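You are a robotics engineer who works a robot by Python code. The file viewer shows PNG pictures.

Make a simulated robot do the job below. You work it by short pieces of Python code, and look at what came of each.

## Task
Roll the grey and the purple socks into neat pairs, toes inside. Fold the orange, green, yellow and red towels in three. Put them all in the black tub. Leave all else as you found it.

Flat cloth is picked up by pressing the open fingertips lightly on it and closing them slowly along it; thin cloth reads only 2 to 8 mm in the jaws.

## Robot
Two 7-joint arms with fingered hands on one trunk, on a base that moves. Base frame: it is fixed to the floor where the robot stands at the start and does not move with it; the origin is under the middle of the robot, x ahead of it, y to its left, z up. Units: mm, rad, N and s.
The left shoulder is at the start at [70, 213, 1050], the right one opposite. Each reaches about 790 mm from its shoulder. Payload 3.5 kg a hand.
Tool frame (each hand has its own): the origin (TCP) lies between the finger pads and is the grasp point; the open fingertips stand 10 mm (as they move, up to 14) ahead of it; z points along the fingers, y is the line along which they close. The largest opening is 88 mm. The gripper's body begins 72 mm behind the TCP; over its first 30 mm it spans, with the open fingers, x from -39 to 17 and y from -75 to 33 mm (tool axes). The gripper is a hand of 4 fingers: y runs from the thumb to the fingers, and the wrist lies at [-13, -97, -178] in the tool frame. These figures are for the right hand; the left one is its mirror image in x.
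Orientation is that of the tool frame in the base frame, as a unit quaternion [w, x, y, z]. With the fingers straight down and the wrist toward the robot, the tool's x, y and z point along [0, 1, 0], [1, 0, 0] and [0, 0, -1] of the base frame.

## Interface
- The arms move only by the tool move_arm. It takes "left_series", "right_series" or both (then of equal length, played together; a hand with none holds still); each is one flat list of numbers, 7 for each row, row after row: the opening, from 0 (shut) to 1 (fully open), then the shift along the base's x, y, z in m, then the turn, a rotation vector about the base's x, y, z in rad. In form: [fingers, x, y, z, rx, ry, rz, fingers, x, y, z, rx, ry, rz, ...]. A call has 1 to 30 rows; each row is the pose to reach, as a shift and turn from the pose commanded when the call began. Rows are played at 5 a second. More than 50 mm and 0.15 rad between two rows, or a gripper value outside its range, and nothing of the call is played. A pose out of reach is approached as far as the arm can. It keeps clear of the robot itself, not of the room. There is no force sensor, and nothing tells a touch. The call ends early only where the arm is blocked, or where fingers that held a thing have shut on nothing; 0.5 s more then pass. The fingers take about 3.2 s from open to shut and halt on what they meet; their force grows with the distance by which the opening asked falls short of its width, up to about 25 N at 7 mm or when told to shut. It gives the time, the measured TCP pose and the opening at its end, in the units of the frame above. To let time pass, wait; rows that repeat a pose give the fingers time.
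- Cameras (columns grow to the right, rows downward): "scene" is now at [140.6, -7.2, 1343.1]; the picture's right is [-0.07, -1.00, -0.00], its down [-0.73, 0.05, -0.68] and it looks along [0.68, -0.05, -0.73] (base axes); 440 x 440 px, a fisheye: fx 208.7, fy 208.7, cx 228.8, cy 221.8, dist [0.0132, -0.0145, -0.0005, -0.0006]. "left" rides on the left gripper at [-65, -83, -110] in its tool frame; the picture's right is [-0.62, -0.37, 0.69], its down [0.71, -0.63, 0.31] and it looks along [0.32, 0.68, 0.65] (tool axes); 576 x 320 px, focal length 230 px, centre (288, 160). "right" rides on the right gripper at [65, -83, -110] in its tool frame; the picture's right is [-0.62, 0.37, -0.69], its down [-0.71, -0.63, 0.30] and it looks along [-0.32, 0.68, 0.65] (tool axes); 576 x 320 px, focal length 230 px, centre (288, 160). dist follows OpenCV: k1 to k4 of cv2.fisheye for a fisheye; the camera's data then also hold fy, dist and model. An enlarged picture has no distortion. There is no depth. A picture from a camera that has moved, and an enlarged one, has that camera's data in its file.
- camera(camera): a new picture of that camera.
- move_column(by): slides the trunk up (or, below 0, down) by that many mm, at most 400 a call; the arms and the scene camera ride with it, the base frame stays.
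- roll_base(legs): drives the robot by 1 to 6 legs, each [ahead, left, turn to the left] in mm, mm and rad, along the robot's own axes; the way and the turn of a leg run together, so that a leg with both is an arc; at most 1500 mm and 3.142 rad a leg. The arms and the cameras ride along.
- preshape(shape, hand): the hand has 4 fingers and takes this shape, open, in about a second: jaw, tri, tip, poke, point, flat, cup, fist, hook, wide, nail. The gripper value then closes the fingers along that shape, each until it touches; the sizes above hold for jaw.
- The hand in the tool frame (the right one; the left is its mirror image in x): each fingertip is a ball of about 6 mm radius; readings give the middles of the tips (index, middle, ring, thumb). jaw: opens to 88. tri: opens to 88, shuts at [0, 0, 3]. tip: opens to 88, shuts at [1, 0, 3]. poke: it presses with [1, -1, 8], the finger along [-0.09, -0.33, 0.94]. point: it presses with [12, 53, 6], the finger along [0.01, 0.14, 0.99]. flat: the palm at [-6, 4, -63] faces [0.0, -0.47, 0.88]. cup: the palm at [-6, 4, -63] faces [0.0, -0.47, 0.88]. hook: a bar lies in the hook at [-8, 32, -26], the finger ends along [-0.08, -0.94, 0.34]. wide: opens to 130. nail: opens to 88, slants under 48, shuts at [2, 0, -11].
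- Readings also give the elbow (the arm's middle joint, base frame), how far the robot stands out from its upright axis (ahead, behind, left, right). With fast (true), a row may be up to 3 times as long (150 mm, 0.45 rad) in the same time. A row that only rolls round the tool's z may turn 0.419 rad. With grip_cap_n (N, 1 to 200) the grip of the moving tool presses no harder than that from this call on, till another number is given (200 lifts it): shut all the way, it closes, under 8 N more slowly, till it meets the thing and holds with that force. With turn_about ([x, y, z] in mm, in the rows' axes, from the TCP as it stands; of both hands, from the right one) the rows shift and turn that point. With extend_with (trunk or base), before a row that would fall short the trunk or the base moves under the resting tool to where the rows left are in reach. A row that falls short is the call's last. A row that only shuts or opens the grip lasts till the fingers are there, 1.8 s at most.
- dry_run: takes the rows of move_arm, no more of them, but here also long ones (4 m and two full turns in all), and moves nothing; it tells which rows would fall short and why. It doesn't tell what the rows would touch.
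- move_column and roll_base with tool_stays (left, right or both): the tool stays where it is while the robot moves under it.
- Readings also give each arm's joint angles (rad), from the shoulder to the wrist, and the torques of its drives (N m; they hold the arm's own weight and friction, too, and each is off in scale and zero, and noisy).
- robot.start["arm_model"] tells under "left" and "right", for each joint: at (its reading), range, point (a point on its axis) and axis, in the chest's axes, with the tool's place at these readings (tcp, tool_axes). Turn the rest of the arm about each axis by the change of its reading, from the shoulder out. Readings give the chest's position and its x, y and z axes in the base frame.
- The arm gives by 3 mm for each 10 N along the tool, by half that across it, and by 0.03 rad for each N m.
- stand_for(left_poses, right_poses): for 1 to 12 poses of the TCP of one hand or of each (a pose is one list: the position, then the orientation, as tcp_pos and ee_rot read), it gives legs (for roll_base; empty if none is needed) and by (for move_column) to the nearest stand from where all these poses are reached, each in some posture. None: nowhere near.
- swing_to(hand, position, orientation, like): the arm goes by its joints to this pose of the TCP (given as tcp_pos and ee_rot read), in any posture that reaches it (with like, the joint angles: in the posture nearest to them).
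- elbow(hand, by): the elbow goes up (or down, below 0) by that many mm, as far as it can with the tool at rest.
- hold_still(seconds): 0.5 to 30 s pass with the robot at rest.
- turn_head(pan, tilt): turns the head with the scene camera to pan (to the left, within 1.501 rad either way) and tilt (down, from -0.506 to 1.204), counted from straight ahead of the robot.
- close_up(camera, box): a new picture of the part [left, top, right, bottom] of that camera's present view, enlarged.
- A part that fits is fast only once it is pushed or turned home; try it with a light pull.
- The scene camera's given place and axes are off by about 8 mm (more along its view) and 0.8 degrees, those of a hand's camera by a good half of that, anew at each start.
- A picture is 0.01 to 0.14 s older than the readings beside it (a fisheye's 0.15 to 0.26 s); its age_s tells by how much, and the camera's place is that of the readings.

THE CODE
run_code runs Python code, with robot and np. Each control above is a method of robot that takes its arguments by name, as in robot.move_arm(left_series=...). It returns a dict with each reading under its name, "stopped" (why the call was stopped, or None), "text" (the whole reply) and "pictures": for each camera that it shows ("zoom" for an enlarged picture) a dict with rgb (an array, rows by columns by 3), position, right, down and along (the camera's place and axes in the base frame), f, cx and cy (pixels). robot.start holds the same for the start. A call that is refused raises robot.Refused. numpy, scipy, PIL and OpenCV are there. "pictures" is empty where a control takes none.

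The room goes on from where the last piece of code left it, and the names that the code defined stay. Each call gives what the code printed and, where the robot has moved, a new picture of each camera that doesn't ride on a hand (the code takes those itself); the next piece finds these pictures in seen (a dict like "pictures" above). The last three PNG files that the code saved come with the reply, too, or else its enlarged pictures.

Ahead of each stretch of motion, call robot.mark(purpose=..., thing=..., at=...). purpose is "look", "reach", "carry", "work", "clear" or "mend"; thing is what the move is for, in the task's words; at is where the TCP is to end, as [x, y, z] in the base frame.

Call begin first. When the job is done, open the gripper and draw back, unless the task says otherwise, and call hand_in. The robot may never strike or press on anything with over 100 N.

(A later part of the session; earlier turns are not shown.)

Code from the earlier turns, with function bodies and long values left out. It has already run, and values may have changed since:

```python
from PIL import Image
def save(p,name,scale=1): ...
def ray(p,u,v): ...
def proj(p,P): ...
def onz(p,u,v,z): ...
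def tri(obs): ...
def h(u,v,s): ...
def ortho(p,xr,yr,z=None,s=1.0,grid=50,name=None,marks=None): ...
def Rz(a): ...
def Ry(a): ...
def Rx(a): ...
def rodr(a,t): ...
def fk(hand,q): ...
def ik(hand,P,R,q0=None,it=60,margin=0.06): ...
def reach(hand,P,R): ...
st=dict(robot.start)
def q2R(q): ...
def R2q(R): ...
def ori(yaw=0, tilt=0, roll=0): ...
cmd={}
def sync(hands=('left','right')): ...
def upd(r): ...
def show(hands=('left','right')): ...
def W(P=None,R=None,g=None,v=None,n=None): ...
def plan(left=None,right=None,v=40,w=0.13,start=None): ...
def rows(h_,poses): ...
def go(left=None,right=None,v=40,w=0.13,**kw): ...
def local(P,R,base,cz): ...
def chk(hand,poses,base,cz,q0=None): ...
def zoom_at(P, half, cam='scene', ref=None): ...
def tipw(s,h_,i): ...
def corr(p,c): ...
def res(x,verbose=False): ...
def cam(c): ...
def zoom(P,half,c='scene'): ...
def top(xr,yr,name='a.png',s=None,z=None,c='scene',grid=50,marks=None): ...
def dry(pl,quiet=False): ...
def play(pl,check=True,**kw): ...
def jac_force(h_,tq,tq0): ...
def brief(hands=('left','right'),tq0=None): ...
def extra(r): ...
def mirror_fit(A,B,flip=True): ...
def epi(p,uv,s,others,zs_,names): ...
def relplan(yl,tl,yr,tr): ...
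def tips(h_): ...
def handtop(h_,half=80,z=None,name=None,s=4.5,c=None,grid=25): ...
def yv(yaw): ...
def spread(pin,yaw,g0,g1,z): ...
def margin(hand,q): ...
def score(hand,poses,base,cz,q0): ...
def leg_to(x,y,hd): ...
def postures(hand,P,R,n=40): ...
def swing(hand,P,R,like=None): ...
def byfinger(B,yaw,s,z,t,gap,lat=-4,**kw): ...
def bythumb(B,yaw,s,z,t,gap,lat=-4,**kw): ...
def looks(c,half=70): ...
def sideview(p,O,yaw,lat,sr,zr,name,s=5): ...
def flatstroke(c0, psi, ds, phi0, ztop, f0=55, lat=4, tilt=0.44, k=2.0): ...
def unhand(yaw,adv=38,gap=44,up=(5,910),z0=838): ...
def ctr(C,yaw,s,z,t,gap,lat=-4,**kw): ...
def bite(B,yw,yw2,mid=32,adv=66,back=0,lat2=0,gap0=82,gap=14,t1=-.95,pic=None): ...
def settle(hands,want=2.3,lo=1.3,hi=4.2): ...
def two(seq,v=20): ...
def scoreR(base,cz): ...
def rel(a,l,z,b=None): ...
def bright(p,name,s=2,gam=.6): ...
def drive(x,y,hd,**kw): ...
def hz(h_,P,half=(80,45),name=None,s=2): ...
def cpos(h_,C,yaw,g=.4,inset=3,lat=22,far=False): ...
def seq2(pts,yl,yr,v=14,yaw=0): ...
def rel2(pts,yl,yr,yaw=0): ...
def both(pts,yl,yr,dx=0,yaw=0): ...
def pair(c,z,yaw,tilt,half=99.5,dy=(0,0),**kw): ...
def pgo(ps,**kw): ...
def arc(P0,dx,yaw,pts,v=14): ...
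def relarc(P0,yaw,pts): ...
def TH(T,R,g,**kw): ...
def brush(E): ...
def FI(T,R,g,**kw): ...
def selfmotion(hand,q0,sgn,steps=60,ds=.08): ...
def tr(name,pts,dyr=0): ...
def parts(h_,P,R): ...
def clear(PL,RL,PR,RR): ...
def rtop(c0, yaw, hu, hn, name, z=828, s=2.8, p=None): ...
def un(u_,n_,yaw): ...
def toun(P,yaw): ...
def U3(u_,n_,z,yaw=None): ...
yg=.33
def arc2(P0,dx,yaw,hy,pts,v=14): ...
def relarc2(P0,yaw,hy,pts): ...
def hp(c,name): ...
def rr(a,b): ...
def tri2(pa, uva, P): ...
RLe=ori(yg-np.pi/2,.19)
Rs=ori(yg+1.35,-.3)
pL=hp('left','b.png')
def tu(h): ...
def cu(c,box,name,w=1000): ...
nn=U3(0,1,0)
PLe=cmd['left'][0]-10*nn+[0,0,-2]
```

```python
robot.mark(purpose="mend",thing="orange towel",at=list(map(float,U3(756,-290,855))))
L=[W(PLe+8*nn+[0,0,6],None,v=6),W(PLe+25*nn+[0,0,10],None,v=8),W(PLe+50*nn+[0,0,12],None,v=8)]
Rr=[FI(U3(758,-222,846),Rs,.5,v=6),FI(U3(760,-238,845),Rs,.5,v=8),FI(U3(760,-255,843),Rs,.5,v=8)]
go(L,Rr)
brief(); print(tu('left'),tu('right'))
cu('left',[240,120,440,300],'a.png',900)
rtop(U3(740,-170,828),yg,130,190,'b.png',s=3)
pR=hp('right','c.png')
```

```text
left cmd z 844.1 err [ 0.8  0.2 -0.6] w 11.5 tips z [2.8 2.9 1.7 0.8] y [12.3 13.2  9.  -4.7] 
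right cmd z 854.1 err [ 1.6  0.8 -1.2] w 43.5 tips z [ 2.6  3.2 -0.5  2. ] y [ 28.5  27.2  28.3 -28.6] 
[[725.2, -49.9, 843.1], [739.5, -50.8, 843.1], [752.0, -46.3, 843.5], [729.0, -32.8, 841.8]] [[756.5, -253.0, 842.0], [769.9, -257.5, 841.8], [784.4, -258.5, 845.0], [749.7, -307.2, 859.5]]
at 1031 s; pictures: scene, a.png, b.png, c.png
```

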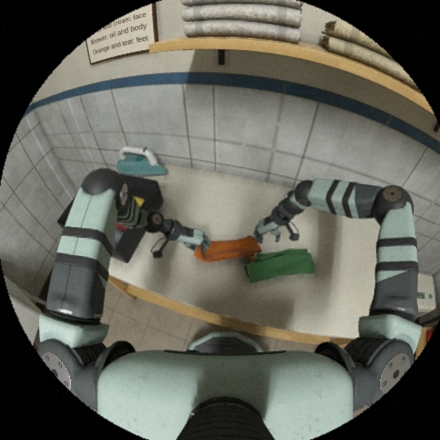

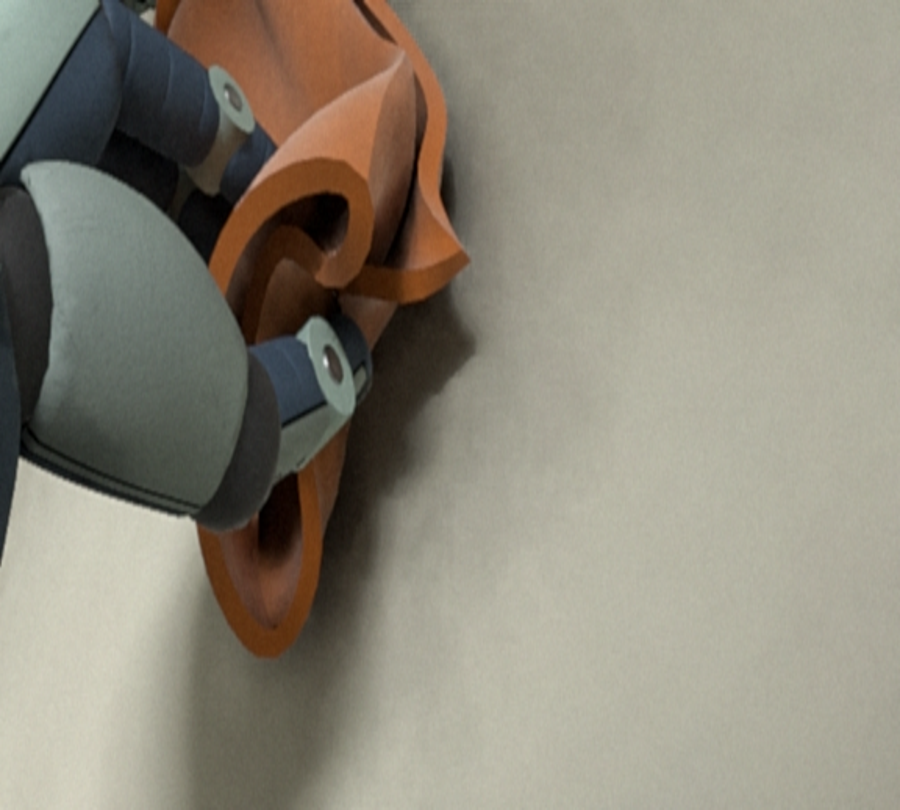

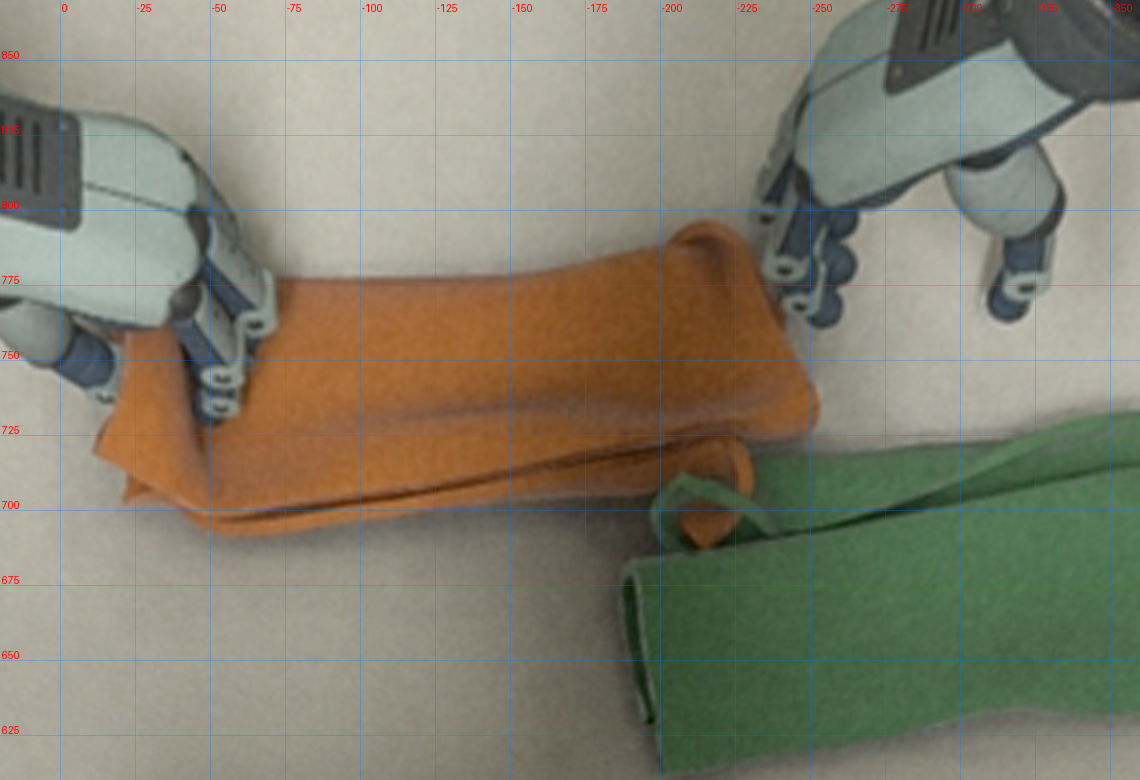

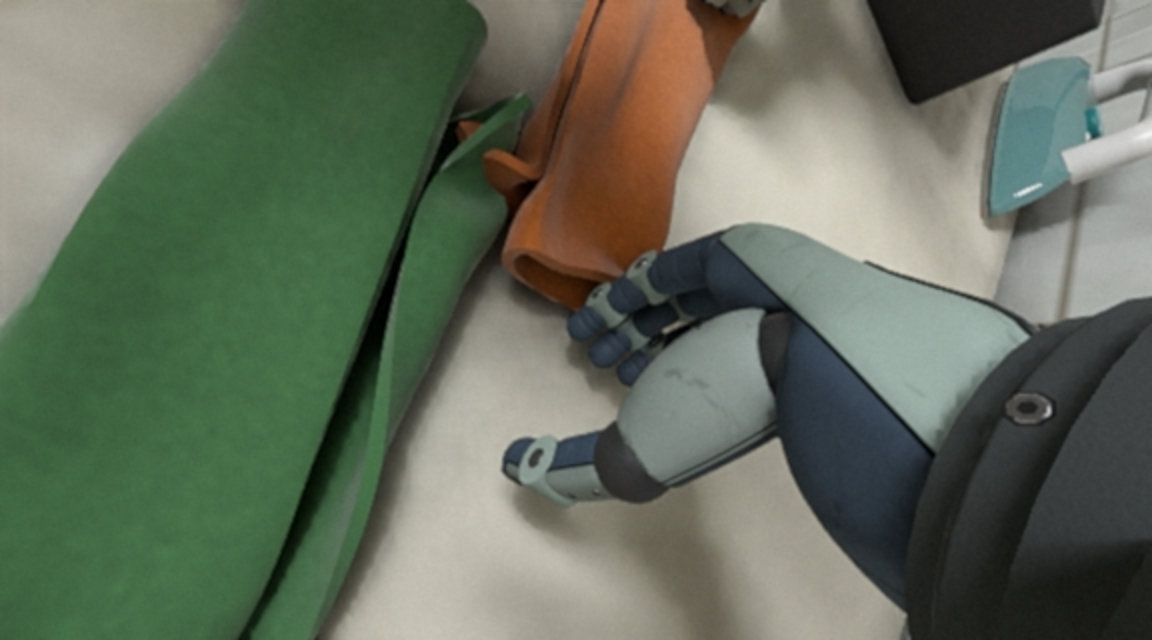

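```python
rtop(U3(690,-340,830),yg,110,170,'a.png',s=3.3,z=830)
cu('right',[200,30,360,180],'b.png',900)
```

```text
at 1031 s; pictures: a.png, b.png
```

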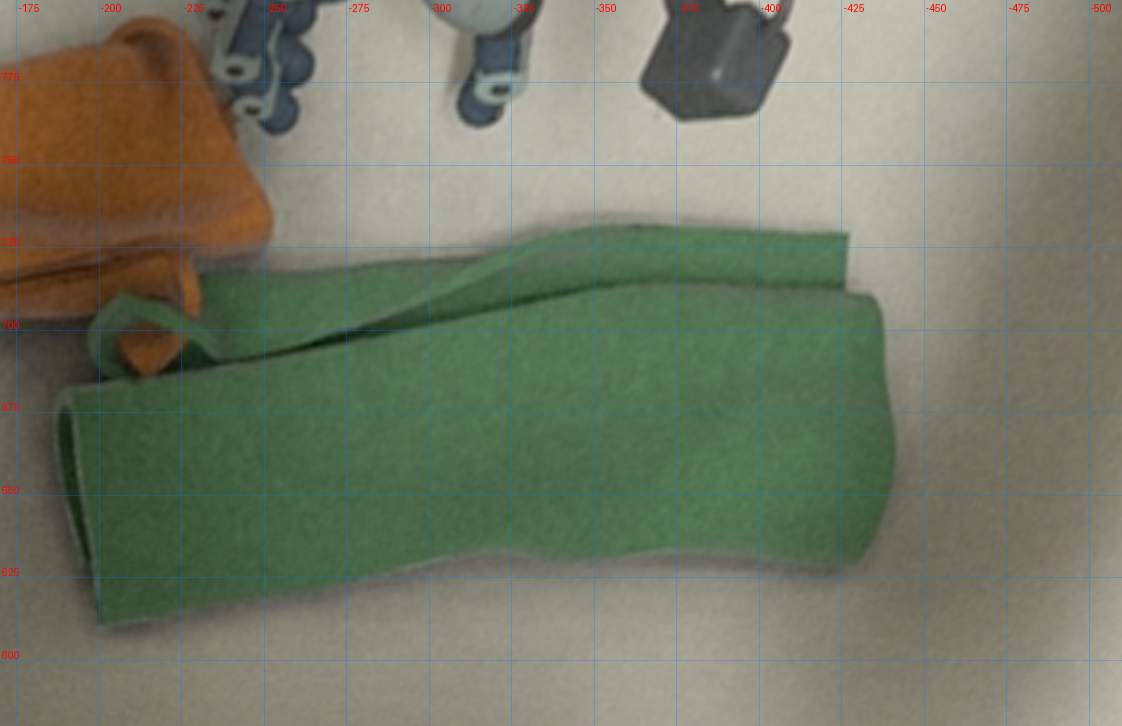

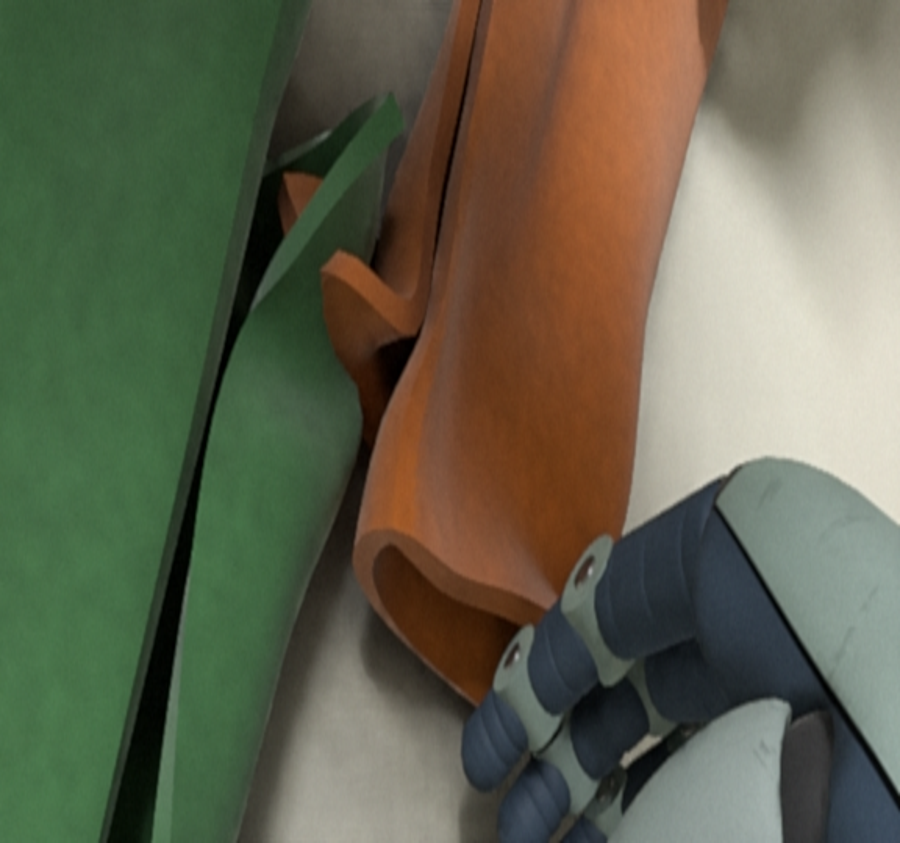

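```python
RRe=ori(yg+np.pi/2,.19)
robot.mark(purpose="reach",thing="green towel",at=list(map(float,U3(668,-412,835))))
go(right=[FI(U3(752,-280,880),ori(yg+1.4,-.2),.5,v=25),TH(U3(675,-440,885),RRe,.6),TH(U3(668,-448,858),RRe,.6,v=15)])
brief(); print(tu('right'))
print({k:v for k,v in st.items() if 'joint angles' in k or 'elbow' in k or 'chest p' in k or 'allow' in k})
pR=hp('right','c.png')
cu('right',[150,130,350,300],'b.png',900)
rtop(U3(700,-250,830),yg,120,240,'a.png',s=2.5,z=830)
```

```text
left cmd z 844.1 err [ 1.6 -0.4 -0.1] w 9.8 tips z [3.8 2.6 0.3 0.8] y [13.3 12.2  8.  -4.7] 
right cmd z 867.1 err [ 1.8  1.3 -1.6] w 50.9 tips z [ 2.5  2.9 -0.5  2.1] y [ 31.8  31.4  31.8 -33.2] 
[[665.4, -384.4, 869.1], [680.5, -384.7, 868.6], [693.8, -385.0, 872.0], [669.9, -448.3, 857.1]]
{'left_joint angles': [1.798, 0.009, -0.211, 1.463, -1.068, -0.182, -1.29], 'left_elbow': [558.1, 300.8, 1242.0], 'right_joint angles': [1.826, 1.072, 0.661, 1.534, 0.393, -0.869, -2.457], 'right_elbow': [629.0, -394.1, 1220.9], 'chest position': [279.8, -17.6, 1203.4], "left joints allow a turn about the tool's z of": [2.094, -5.061], "right joints allow a turn about the tool's z of": [5.934, -1.92]}
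at 1034 s; pictures: scene, c.png, b.png, a.png
```

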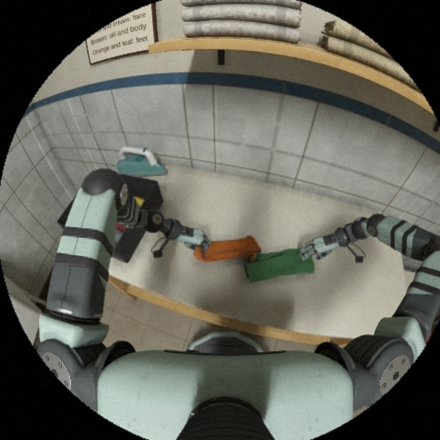

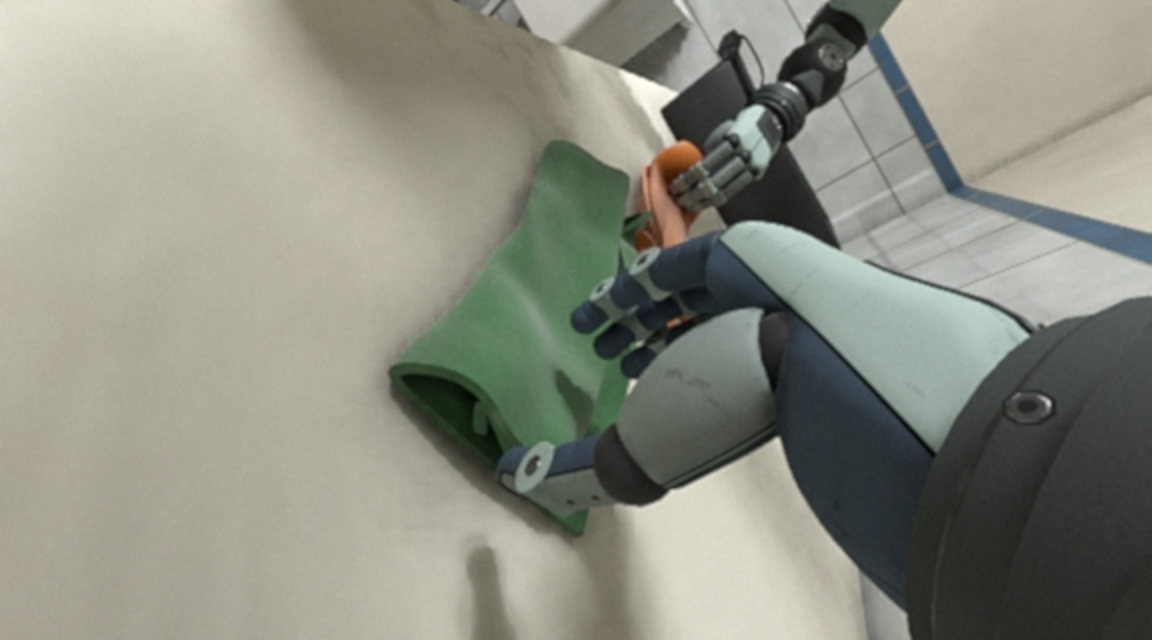

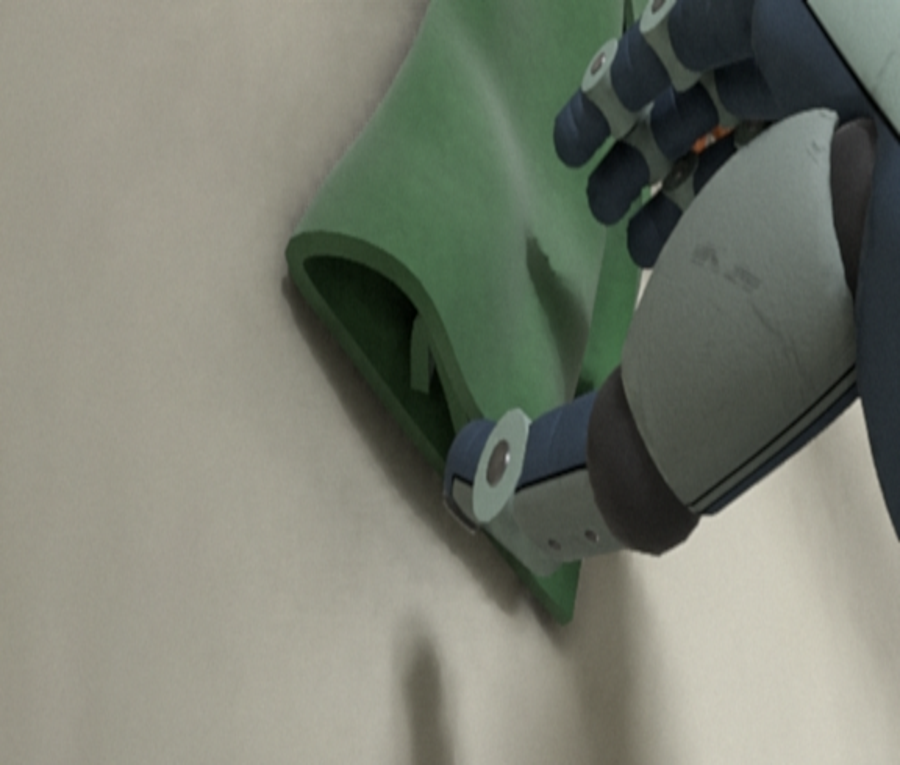

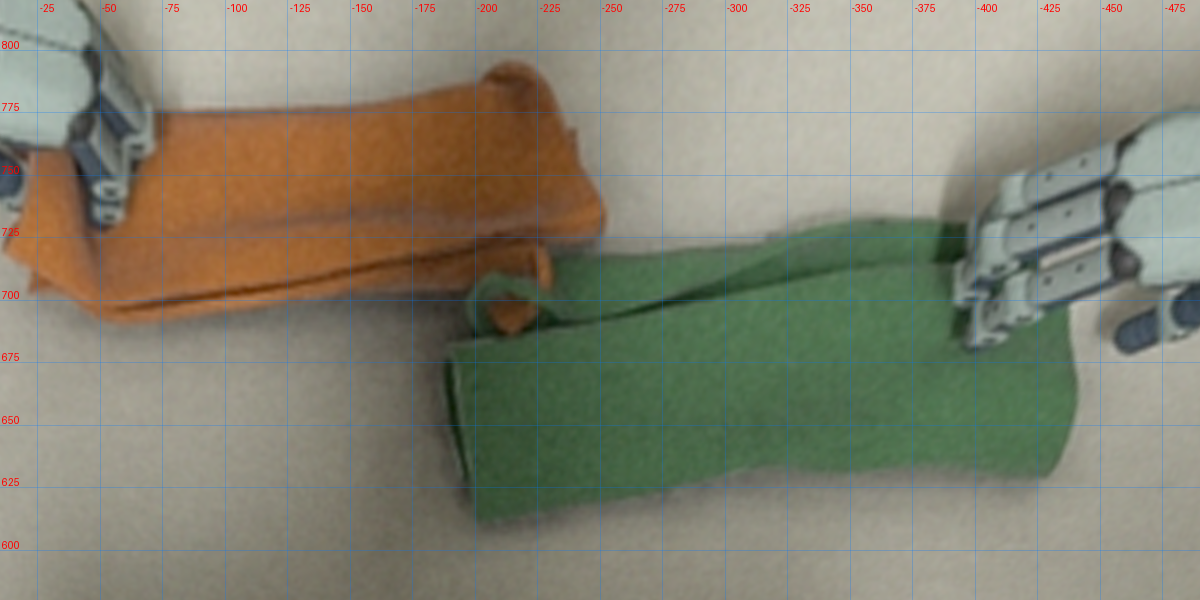

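```python
p=robot.close_up(camera='right',box=[190,165,290,265])['pictures']['zoom']; im=np.asarray(p['rgb']).astype(float); im=(255*(im/255)**.55).astype(np.uint8); Image.fromarray(im).resize((900,900),Image.BICUBIC).save('a.png')
def bb(a,b): return (150+a/900*200,130+b/765*170)
for a,b,z in [(288,262,826),(400,425,822),(565,620,822),(420,390,826),(380,260,846)]:
    print(np.round(toun(onz(pR,*bb(a,b),z),yg),1))
```

```text
[ 639.5 -416.4]
[ 671.8 -421.9]
[ 717.3 -429. ]
[ 670.2 -417.2]
[ 644.9 -421.2]
at 1034 s; pictures: a.png
```

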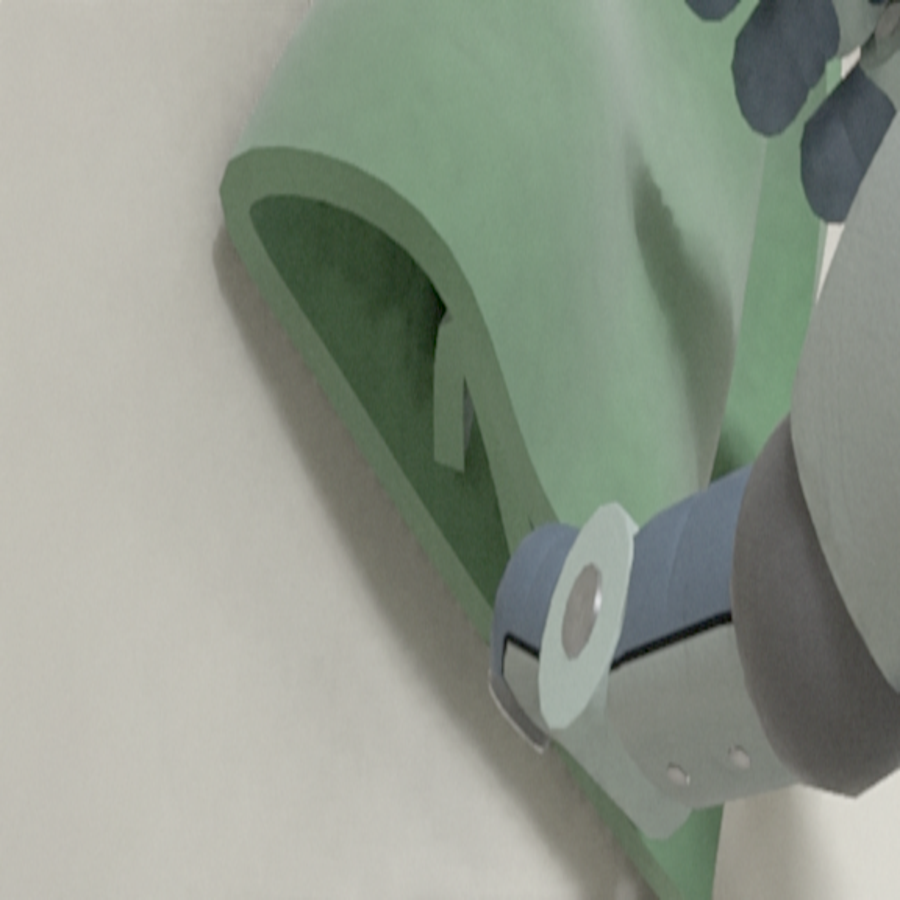

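```python
go(right=[TH(U3(680,-438,836),RRe,.6,v=12),TH(U3(680,-438,824.5),RRe,.6,v=6)])
brief(); print(tu('right'))
cu('right',[150,130,350,300],'b.png',900)
```

```text
left cmd z 844.1 err [ 0.8 -0.3  0.1] w 9.8 tips z [3.8 2.6 0.3 0.8] y [13.3 12.2  8.  -4.7] 
right cmd z 833.6 err [2.2 2.1 2.3] w 50.9 tips z [ 2.5  2.9 -0.5  2.1] y [ 31.8  31.4  31.8 -33.2] 
[[677.9, -373.8, 839.3], [693.0, -374.1, 838.9], [706.3, -374.3, 842.3], [682.6, -437.8, 827.7]]
at 1035 s; pictures: scene, b.png
```

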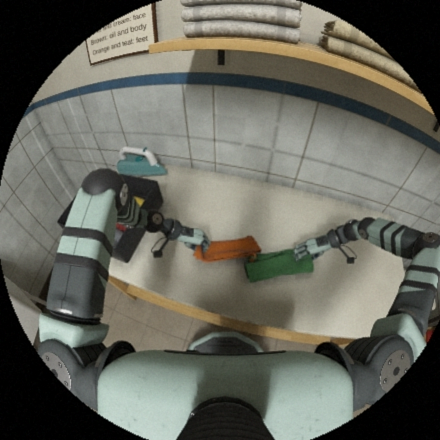

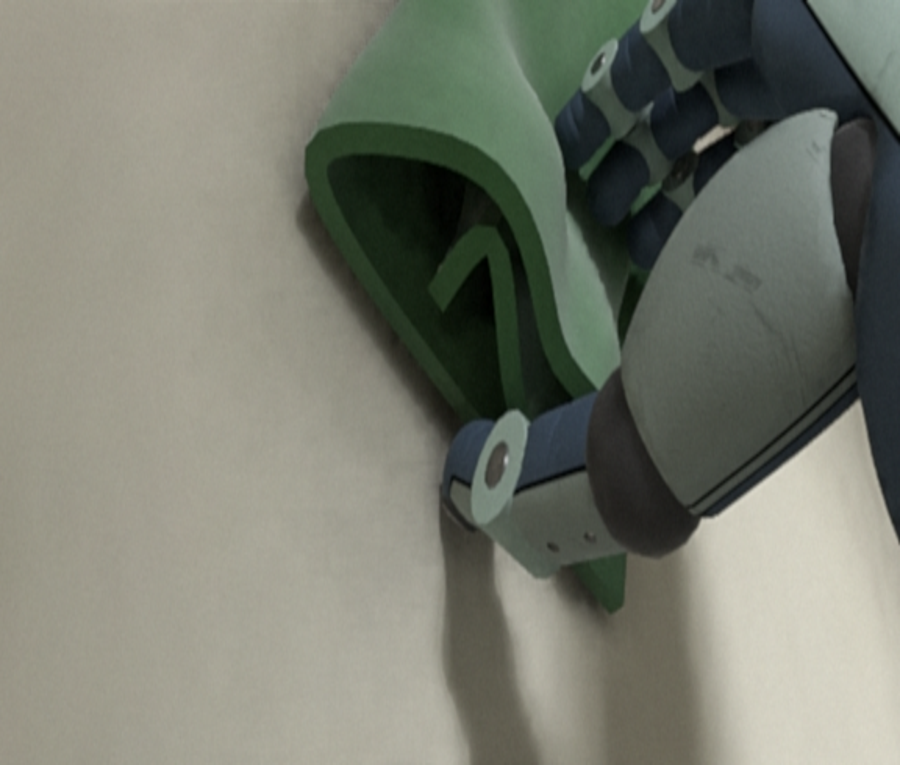

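```python
PRe=cmd['right'][0]+12*nn+[0,0,-2.5]
go(right=[W(PRe,None,0,n=11),W(n=3)],grip_cap_n=14)
brief(); print(tu('right'))
cu('right',[150,100,350,280],'b.png',900)
rtop(U3(700,-250,830),yg,120,240,'a.png',s=2.5,z=830)
```

```text
left cmd z 844.1 err [ 1.1 -0.2 -0.1] w 9.8 tips z [3.8 2.6 0.3 0.8] y [13.3 12.2  8.  -4.7] 
right cmd z 831.1 err [3.3 2.1 3.6] w 14.2 tips z [ 2.4  3.2  1.1 -0.4] y [12.8 12.6  9.8 -5.6] 
[[679.1, -380.8, 834.8], [693.1, -380.8, 834.0], [707.4, -383.9, 835.6], [682.9, -399.4, 834.0]]
at 1038 s; pictures: scene, b.png, a.png
```

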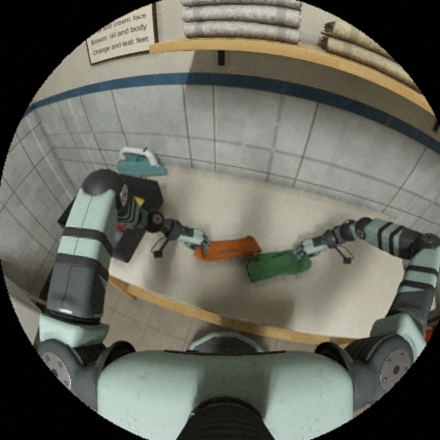

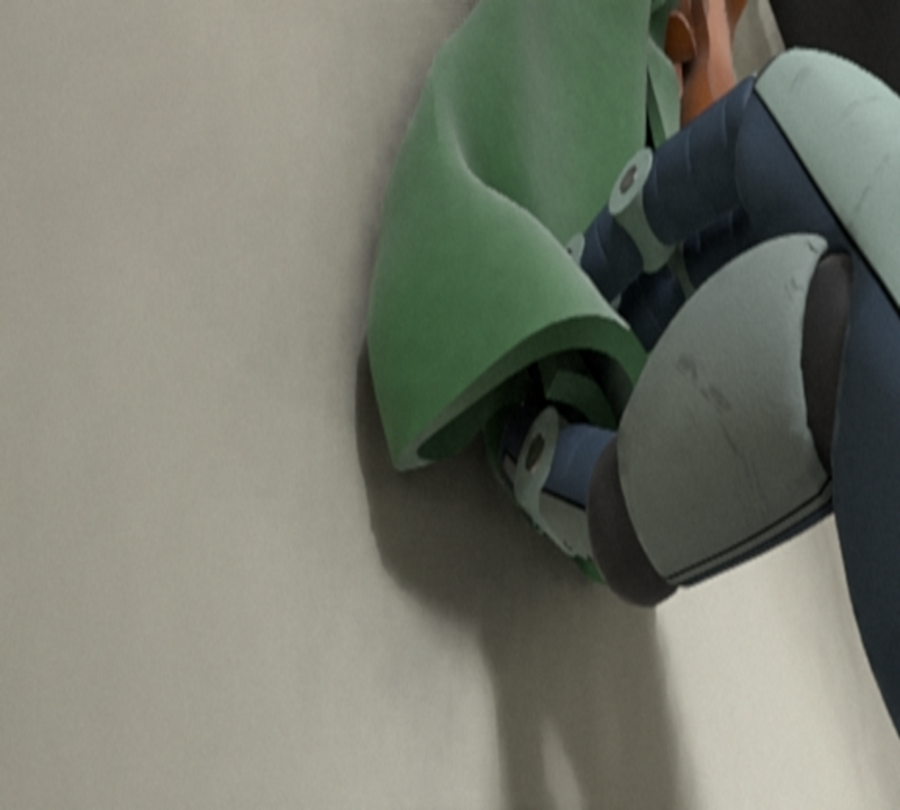

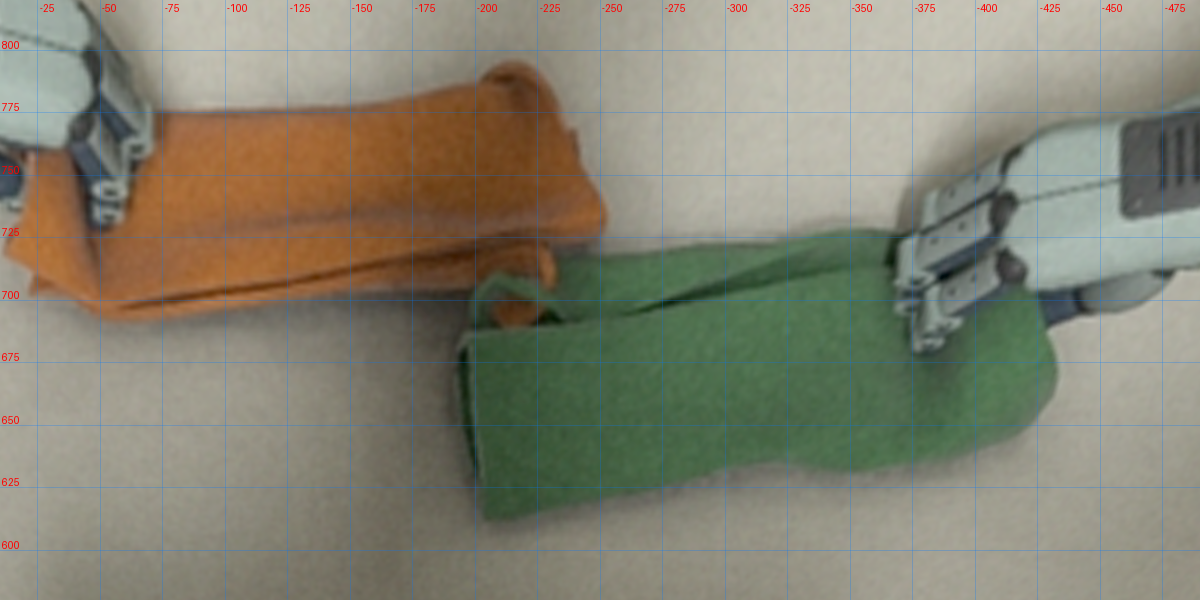

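```python
robot.mark(purpose="carry",thing="orange and green towels",at=[738.,540.,870.])
PLa=cmd['left'][0].copy(); PRa=cmd['right'][0].copy()
go([W(PLa-8*nn+[0,0,40],ori(yg-np.pi/2,.25),v=10)],[W(PRa+9*nn+[0,0,52],ori(yg+np.pi/2,.25),v=10)])
brief(); print(tu('left'),tu('right'))
cu('right',[130,90,370,300],'b.png',900)
cu('left',[220,90,460,300],'a.png',900)
rtop(U3(700,-220,830),yg,120,240,'c.png',s=2.5,z=830)
```

```text
left cmd z 884.1 err [ 1.8 -0.2 -0.3] w 9.8 tips z [3.8 2.6 0.3 0.8] y [13.3 12.2  8.  -4.7] 
right cmd z 883.1 err [ 2.3  1.2 -1.6] w 13.8 tips z [ 3.3  2.1 -0.7  0.6] y [12.1 12.1  9.1 -4.8] 
[[726.4, -59.9, 883.4], [739.6, -58.5, 884.2], [753.3, -53.8, 885.4], [729.8, -41.7, 881.9]] [[675.8, -372.8, 881.4], [692.5, -373.1, 882.5], [706.8, -376.7, 884.4], [681.2, -389.9, 879.7]]
at 1040 s; pictures: scene, b.png, a.png, c.png
```

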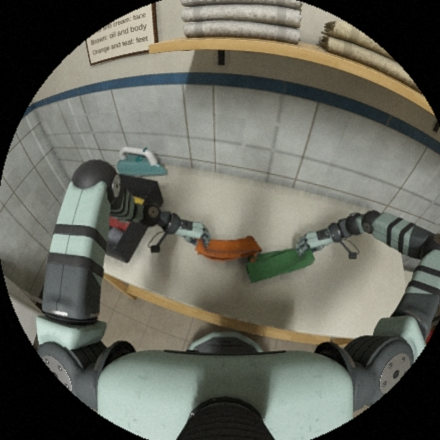

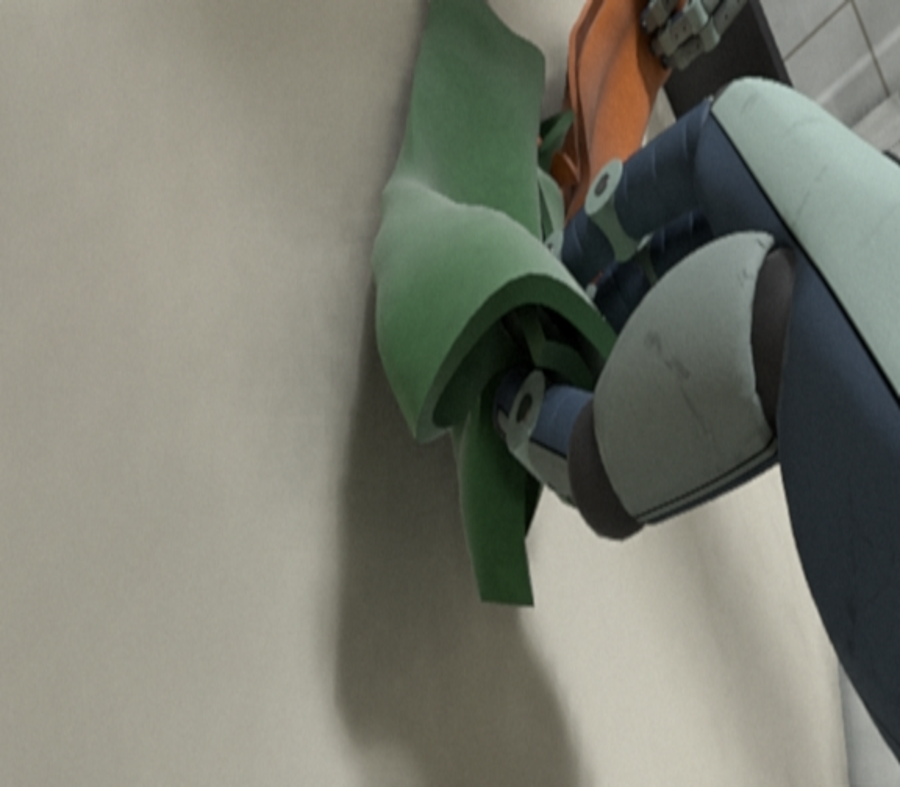

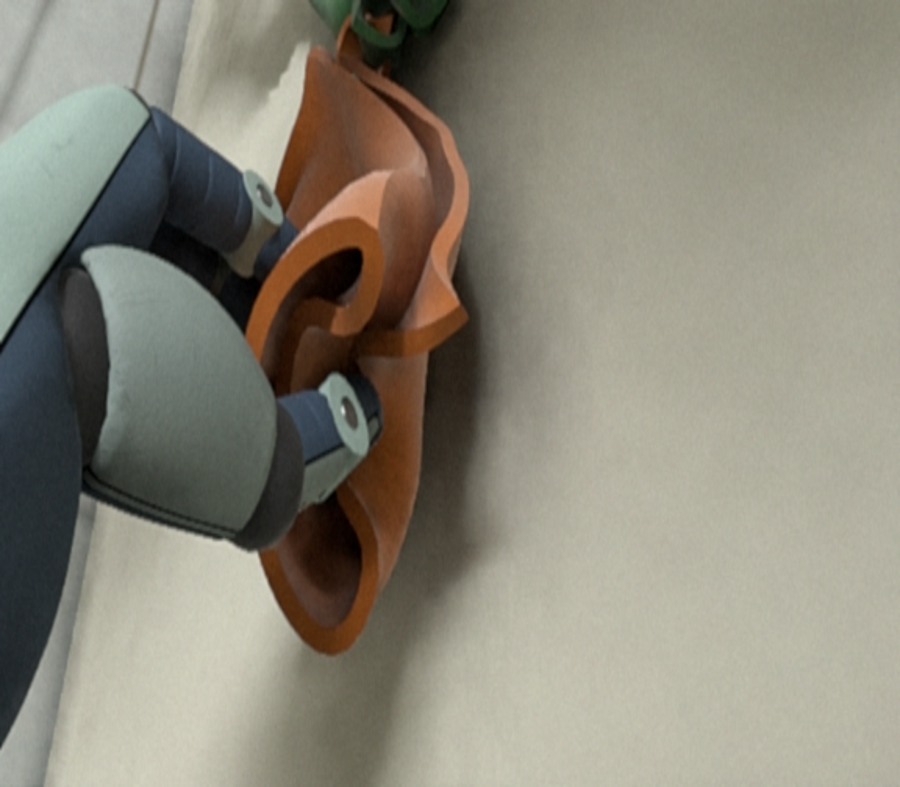

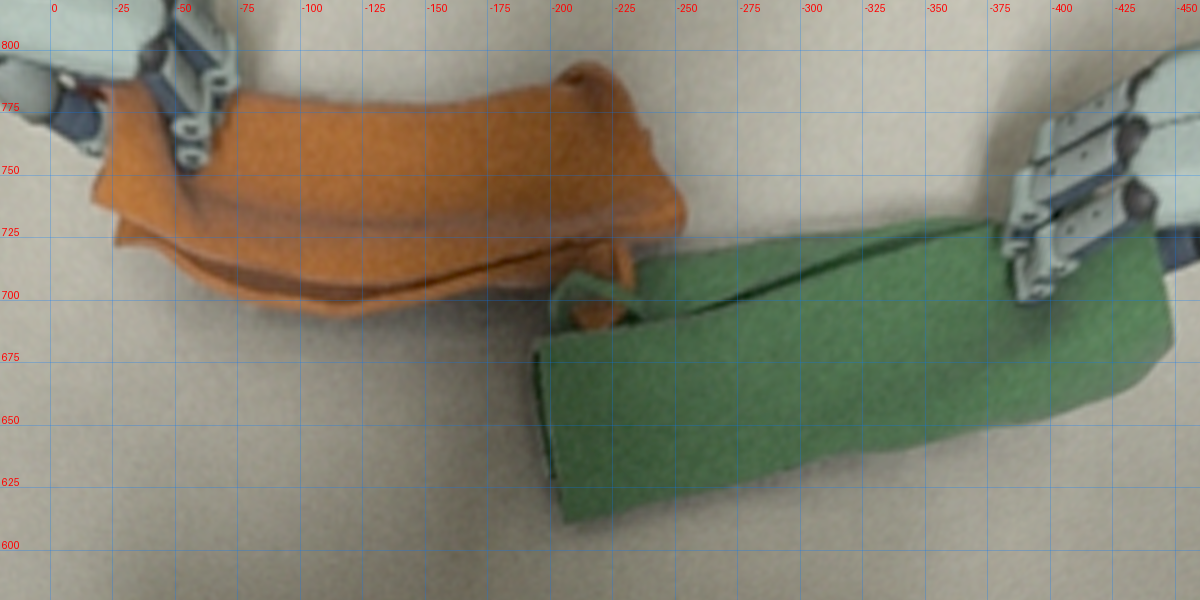

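```python
t=robot.start['text']; print(t[:1500])
for dX in [80,87,95]:
    print(dX,[ (dY,tl_,clear([735+dX,600+dY,900],ori(-np.pi/2,tl_),[735,600,900],ori(np.pi/2,tr_))) for dY in [0,20] for tl_,tr_ in [(0,0),(.2,.2),(-.2,0)]])
```

```text
time_s: 0.0
left_tcp_pos: [561.2, 17.7, 1047.4]
left_ee_rot: [0.0, 0.708, 0.706, 0.001]
left_grip_width: 87.6
left_shape: jaw
left_fingertips: [[-5.0, 48.6, 2.2], [8.7, 50.2, 3.3], [22.7, 50.2, 0.2], [0.6, -49.9, 1.8]]
left_joint angles: [2.595, -0.021, 0.805, 1.447, 0.834, -0.461, -0.08]
left_joint torques: [11.97, 3.32, 1.75, -4.71, 0.0, 0.47, 0.05]
left_elbow: [240.1, 186.0, 1290.9]
right_tcp_pos: [424.0, -367.5, 962.6]
right_ee_rot: [-0.004, 0.709, 0.705, 0.002]
right_grip_width: 87.6
right_shape: jaw
right_fingertips: [[4.8, 48.9, 2.0], [-9.3, 49.8, 2.3], [-22.8, 50.0, 0.0], [-0.3, -48.7, 0.8]]
right_joint angles: [2.639, -0.171, -1.072, 2.168, -1.002, -0.126, -0.347]
right_joint torques: [8.19, -1.93, -3.93, -3.11, -0.1, 0.4, -0.09]
right_elbow: [224.0, -188.1, 1301.0]
trunk travel left (down, up): [-613.0, 227.0]
robot x, y, heading: [-3.0, -3.0, 0.002]
stands out: [630.0, 260.0, 280.0, 420.0]
chest position: [3.0, -0.9, 1049.4]
chest axes: [[1.0, 0.0, -0.0028], [0.0, 1.0, 0.0008], [0.0028, -0.0008, 1.0]]
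head pan, tilt: [-0.07, 0.817]
80 [(0, 0, (18, 3, 3)), (0, 0.2, (23, 5, 3)), (0, -0.2, (10, 3, 3)), (20, 0, (23, 5, 3)), (20, 0.2, (28, 5, 5)), (20, -0.2, (19, 3, 3))]
87 [(0, 0, (24, 3, 3)), (0, 0.2, (29, 5, 3)), (0, -0.2, (17, 3, 3)), (20, 0, (29, 5, 3)), (20, 0.2, (35, 5, 5)), (20, -0.2, (25, 3, 3))]
95 [(0, 0, (31, 0, 5)), (0, 0.2, (37, 5, 3)), (0, -0.2, (24, 3, 3)), (20, 0, (37, 5, 3)), (20, 0.2, (43, 5, 5)), (20, -0.2, (32, 3, 3))]
at 1040 s; pictures: none, as the robot has not moved
```

```python
def RL_(t,yaw=None): return ori((yg if yaw is None else yaw)-np.pi/2,t)
def RR_(t,yaw=None): return ori((yg if yaw is None else yaw)+np.pi/2,t)
L=[W(U3(738,-68,935),RL_(.28),v=20),W(U3(748,-105,985),RL_(.28),v=20),W(U3(756,-150,1025),RL_(.25),v=20),W(U3(762,-195,1060),RL_(.2),v=20)]
Rr=[W(U3(679,-362,935),RR_(.28),v=20),W(U3(677,-325,985),RR_(.28),v=20),W(U3(675,-280,1025),RR_(.25),v=20),W(U3(674,-230,1060),RR_(.2),v=20)]
pl=plan(L,Rr); print(min(clear(a[0],a[1],b[0],b[1]) for a,b in zip(pl['left'],pl['right']))); dry(pl)
go(L[:3],Rr[:3]); brief()
print({k:v for k,v in st.items() if 'joint angles' in k or 'elbow' in k or 'chest p' in k or 'allow' in k})
def sz(P,half,name,w=900):
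    p=zoom(P,(half,half)); Image.fromarray(np.asarray(p['rgb']).astype(np.uint8)).resize((w,w),Image.BICUBIC).save(name); return p
sz(U3(715,-215,900),170,'a.png')
pL=hp('left','b.png'); pR=hp('right','c.png')
```

```text
(37, 5, 5)
DRY: every row is in reach
left cmd z 1025.0 err [ 1.   0.1 -1.1] w 9.8 tips z [3.8 2.6 0.3 0.8] y [13.3 12.2  8.  -4.7] 
right cmd z 1025.0 err [ 2.2  1.1 -1.5] w 13.8 tips z [3.3 2.1 0.5 0. ] y [12.1 12.1  7.9 -4.6] 
{'left_joint angles': [2.206, -0.133, -0.024, 1.491, -1.052, -0.284, -0.887], 'left_elbow': [533.0, 244.0, 1355.0], 'right_joint angles': [2.072, 1.061, 0.96, 1.92, 0.524, -0.712, -1.995], 'right_elbow': [622.9, -390.9, 1268.9], 'chest position': [279.9, -17.5, 1204.1], "left joints allow a turn about the tool's z of": [0.698, -0.698], "right joints allow a turn about the tool's z of": [5.411, -1.92]}
at 1043 s; pictures: scene, a.png, b.png, c.png
```

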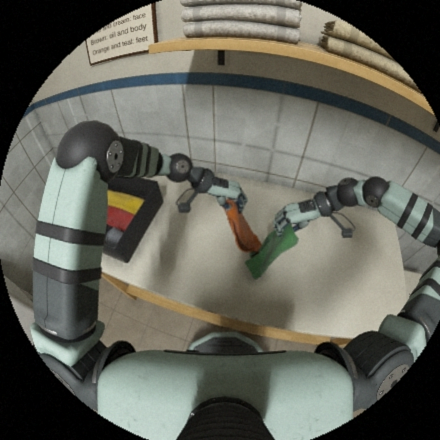

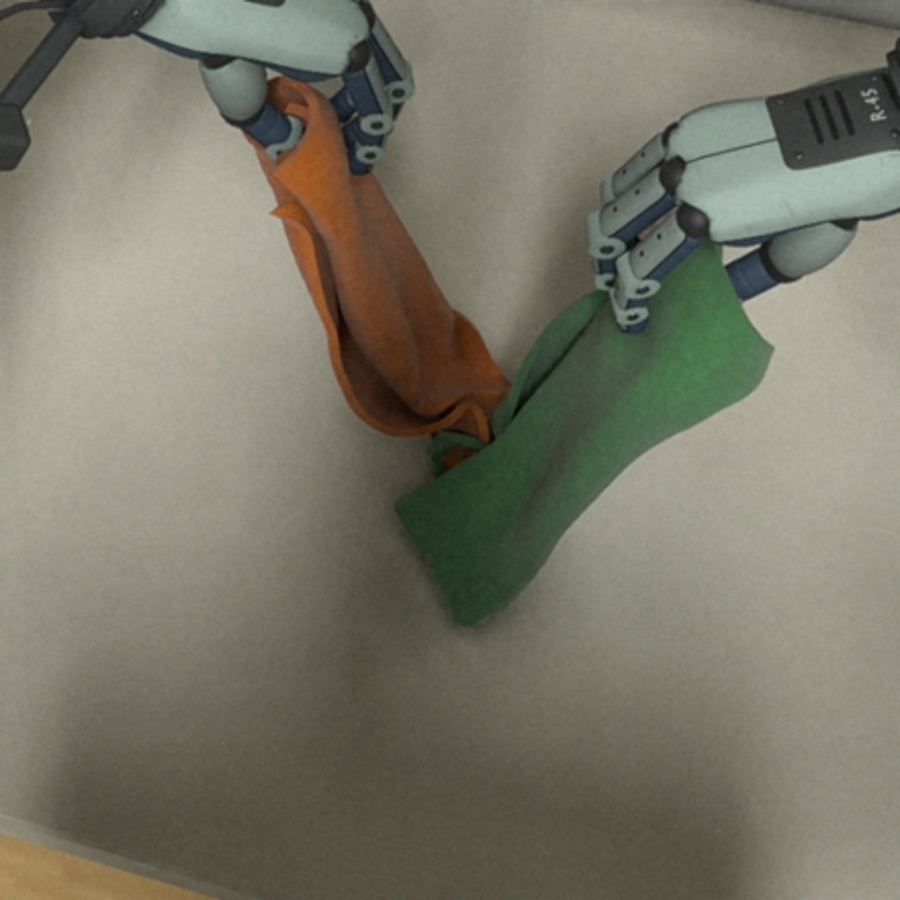

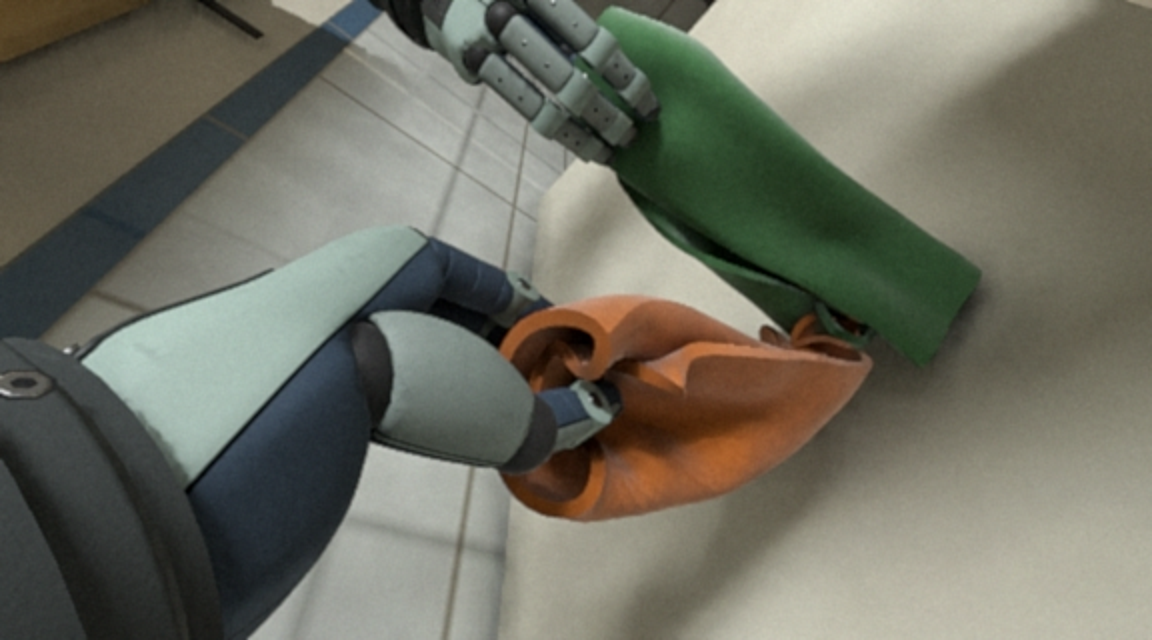

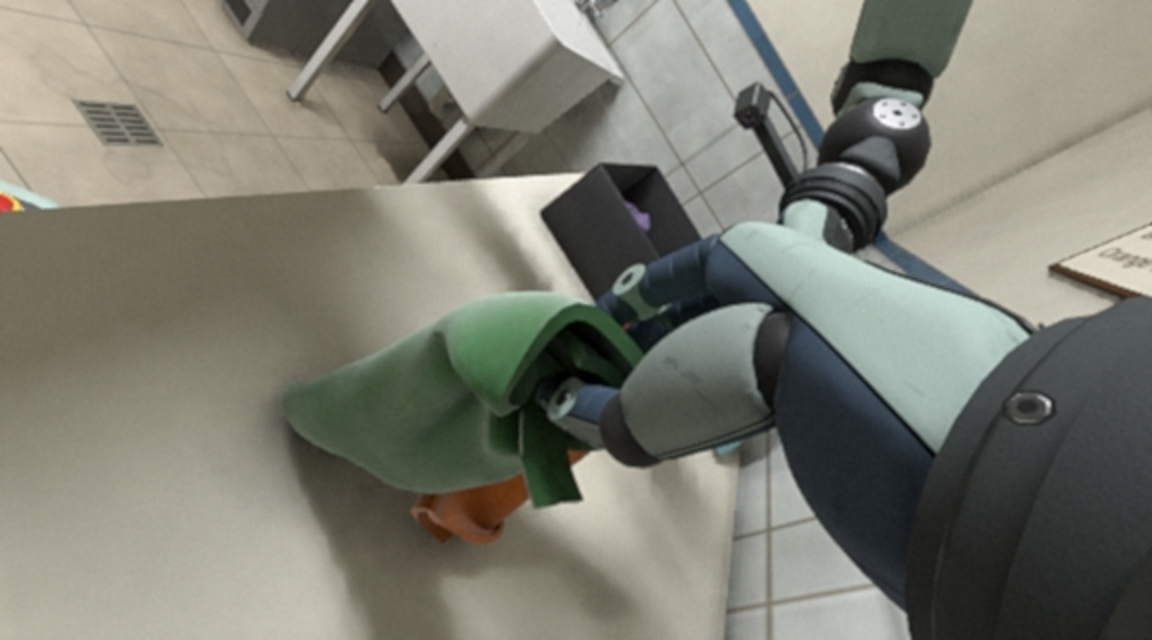

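```python
go([L[3],W(U3(762,-200,1095),RL_(.2),v=20)],[Rr[3],W(U3(674,-225,1095),RR_(.2),v=20)])
r=upd(robot.move_column(by=68)); print(extra(r),r['stopped']); 
for h in cmd: cmd[h][0]=cmd[h][0]+[0,0,68]
brief()
print({k:v for k,v in st.items() if 'joint angles' in k or 'elbow' in k or 'chest p' in k or 'allow' in k or 'trunk' in k})
sz(U3(715,-215,1020),170,'a.png')
pL=hp('left','b.png'); pR=hp('right','c.png')
```

```text
[] None
left cmd z 1163.0 err [ 1.5  0.3 -2.5] w 9.8 tips z [3.8 2.6 0.3 0.8] y [13.3 12.2  8.  -4.7] 
right cmd z 1163.0 err [ 2.5  0.6 -3.1] w 13.7 tips z [3.3 2.1 0.5 0. ] y [12.1 12.1  7.9 -4.6] 
{'left_joint angles': [2.321, -0.215, 0.063, 1.34, -1.028, -0.393, -0.621], 'left_elbow': [519.0, 211.9, 1446.9], 'right_joint angles': [2.164, 0.932, 1.115, 1.963, 0.581, -0.684, -1.742], 'right_elbow': [632.9, -362.1, 1371.0], 'trunk travel left (down, up)': [-835.0, 5.0], 'chest position': [280.3, -17.6, 1271.9], "left joints allow a turn about the tool's z of": [0.524, -0.349], "right joints allow a turn about the tool's z of": [5.236, -2.094]}
at 1047 s; pictures: scene, a.png, b.png, c.png
```

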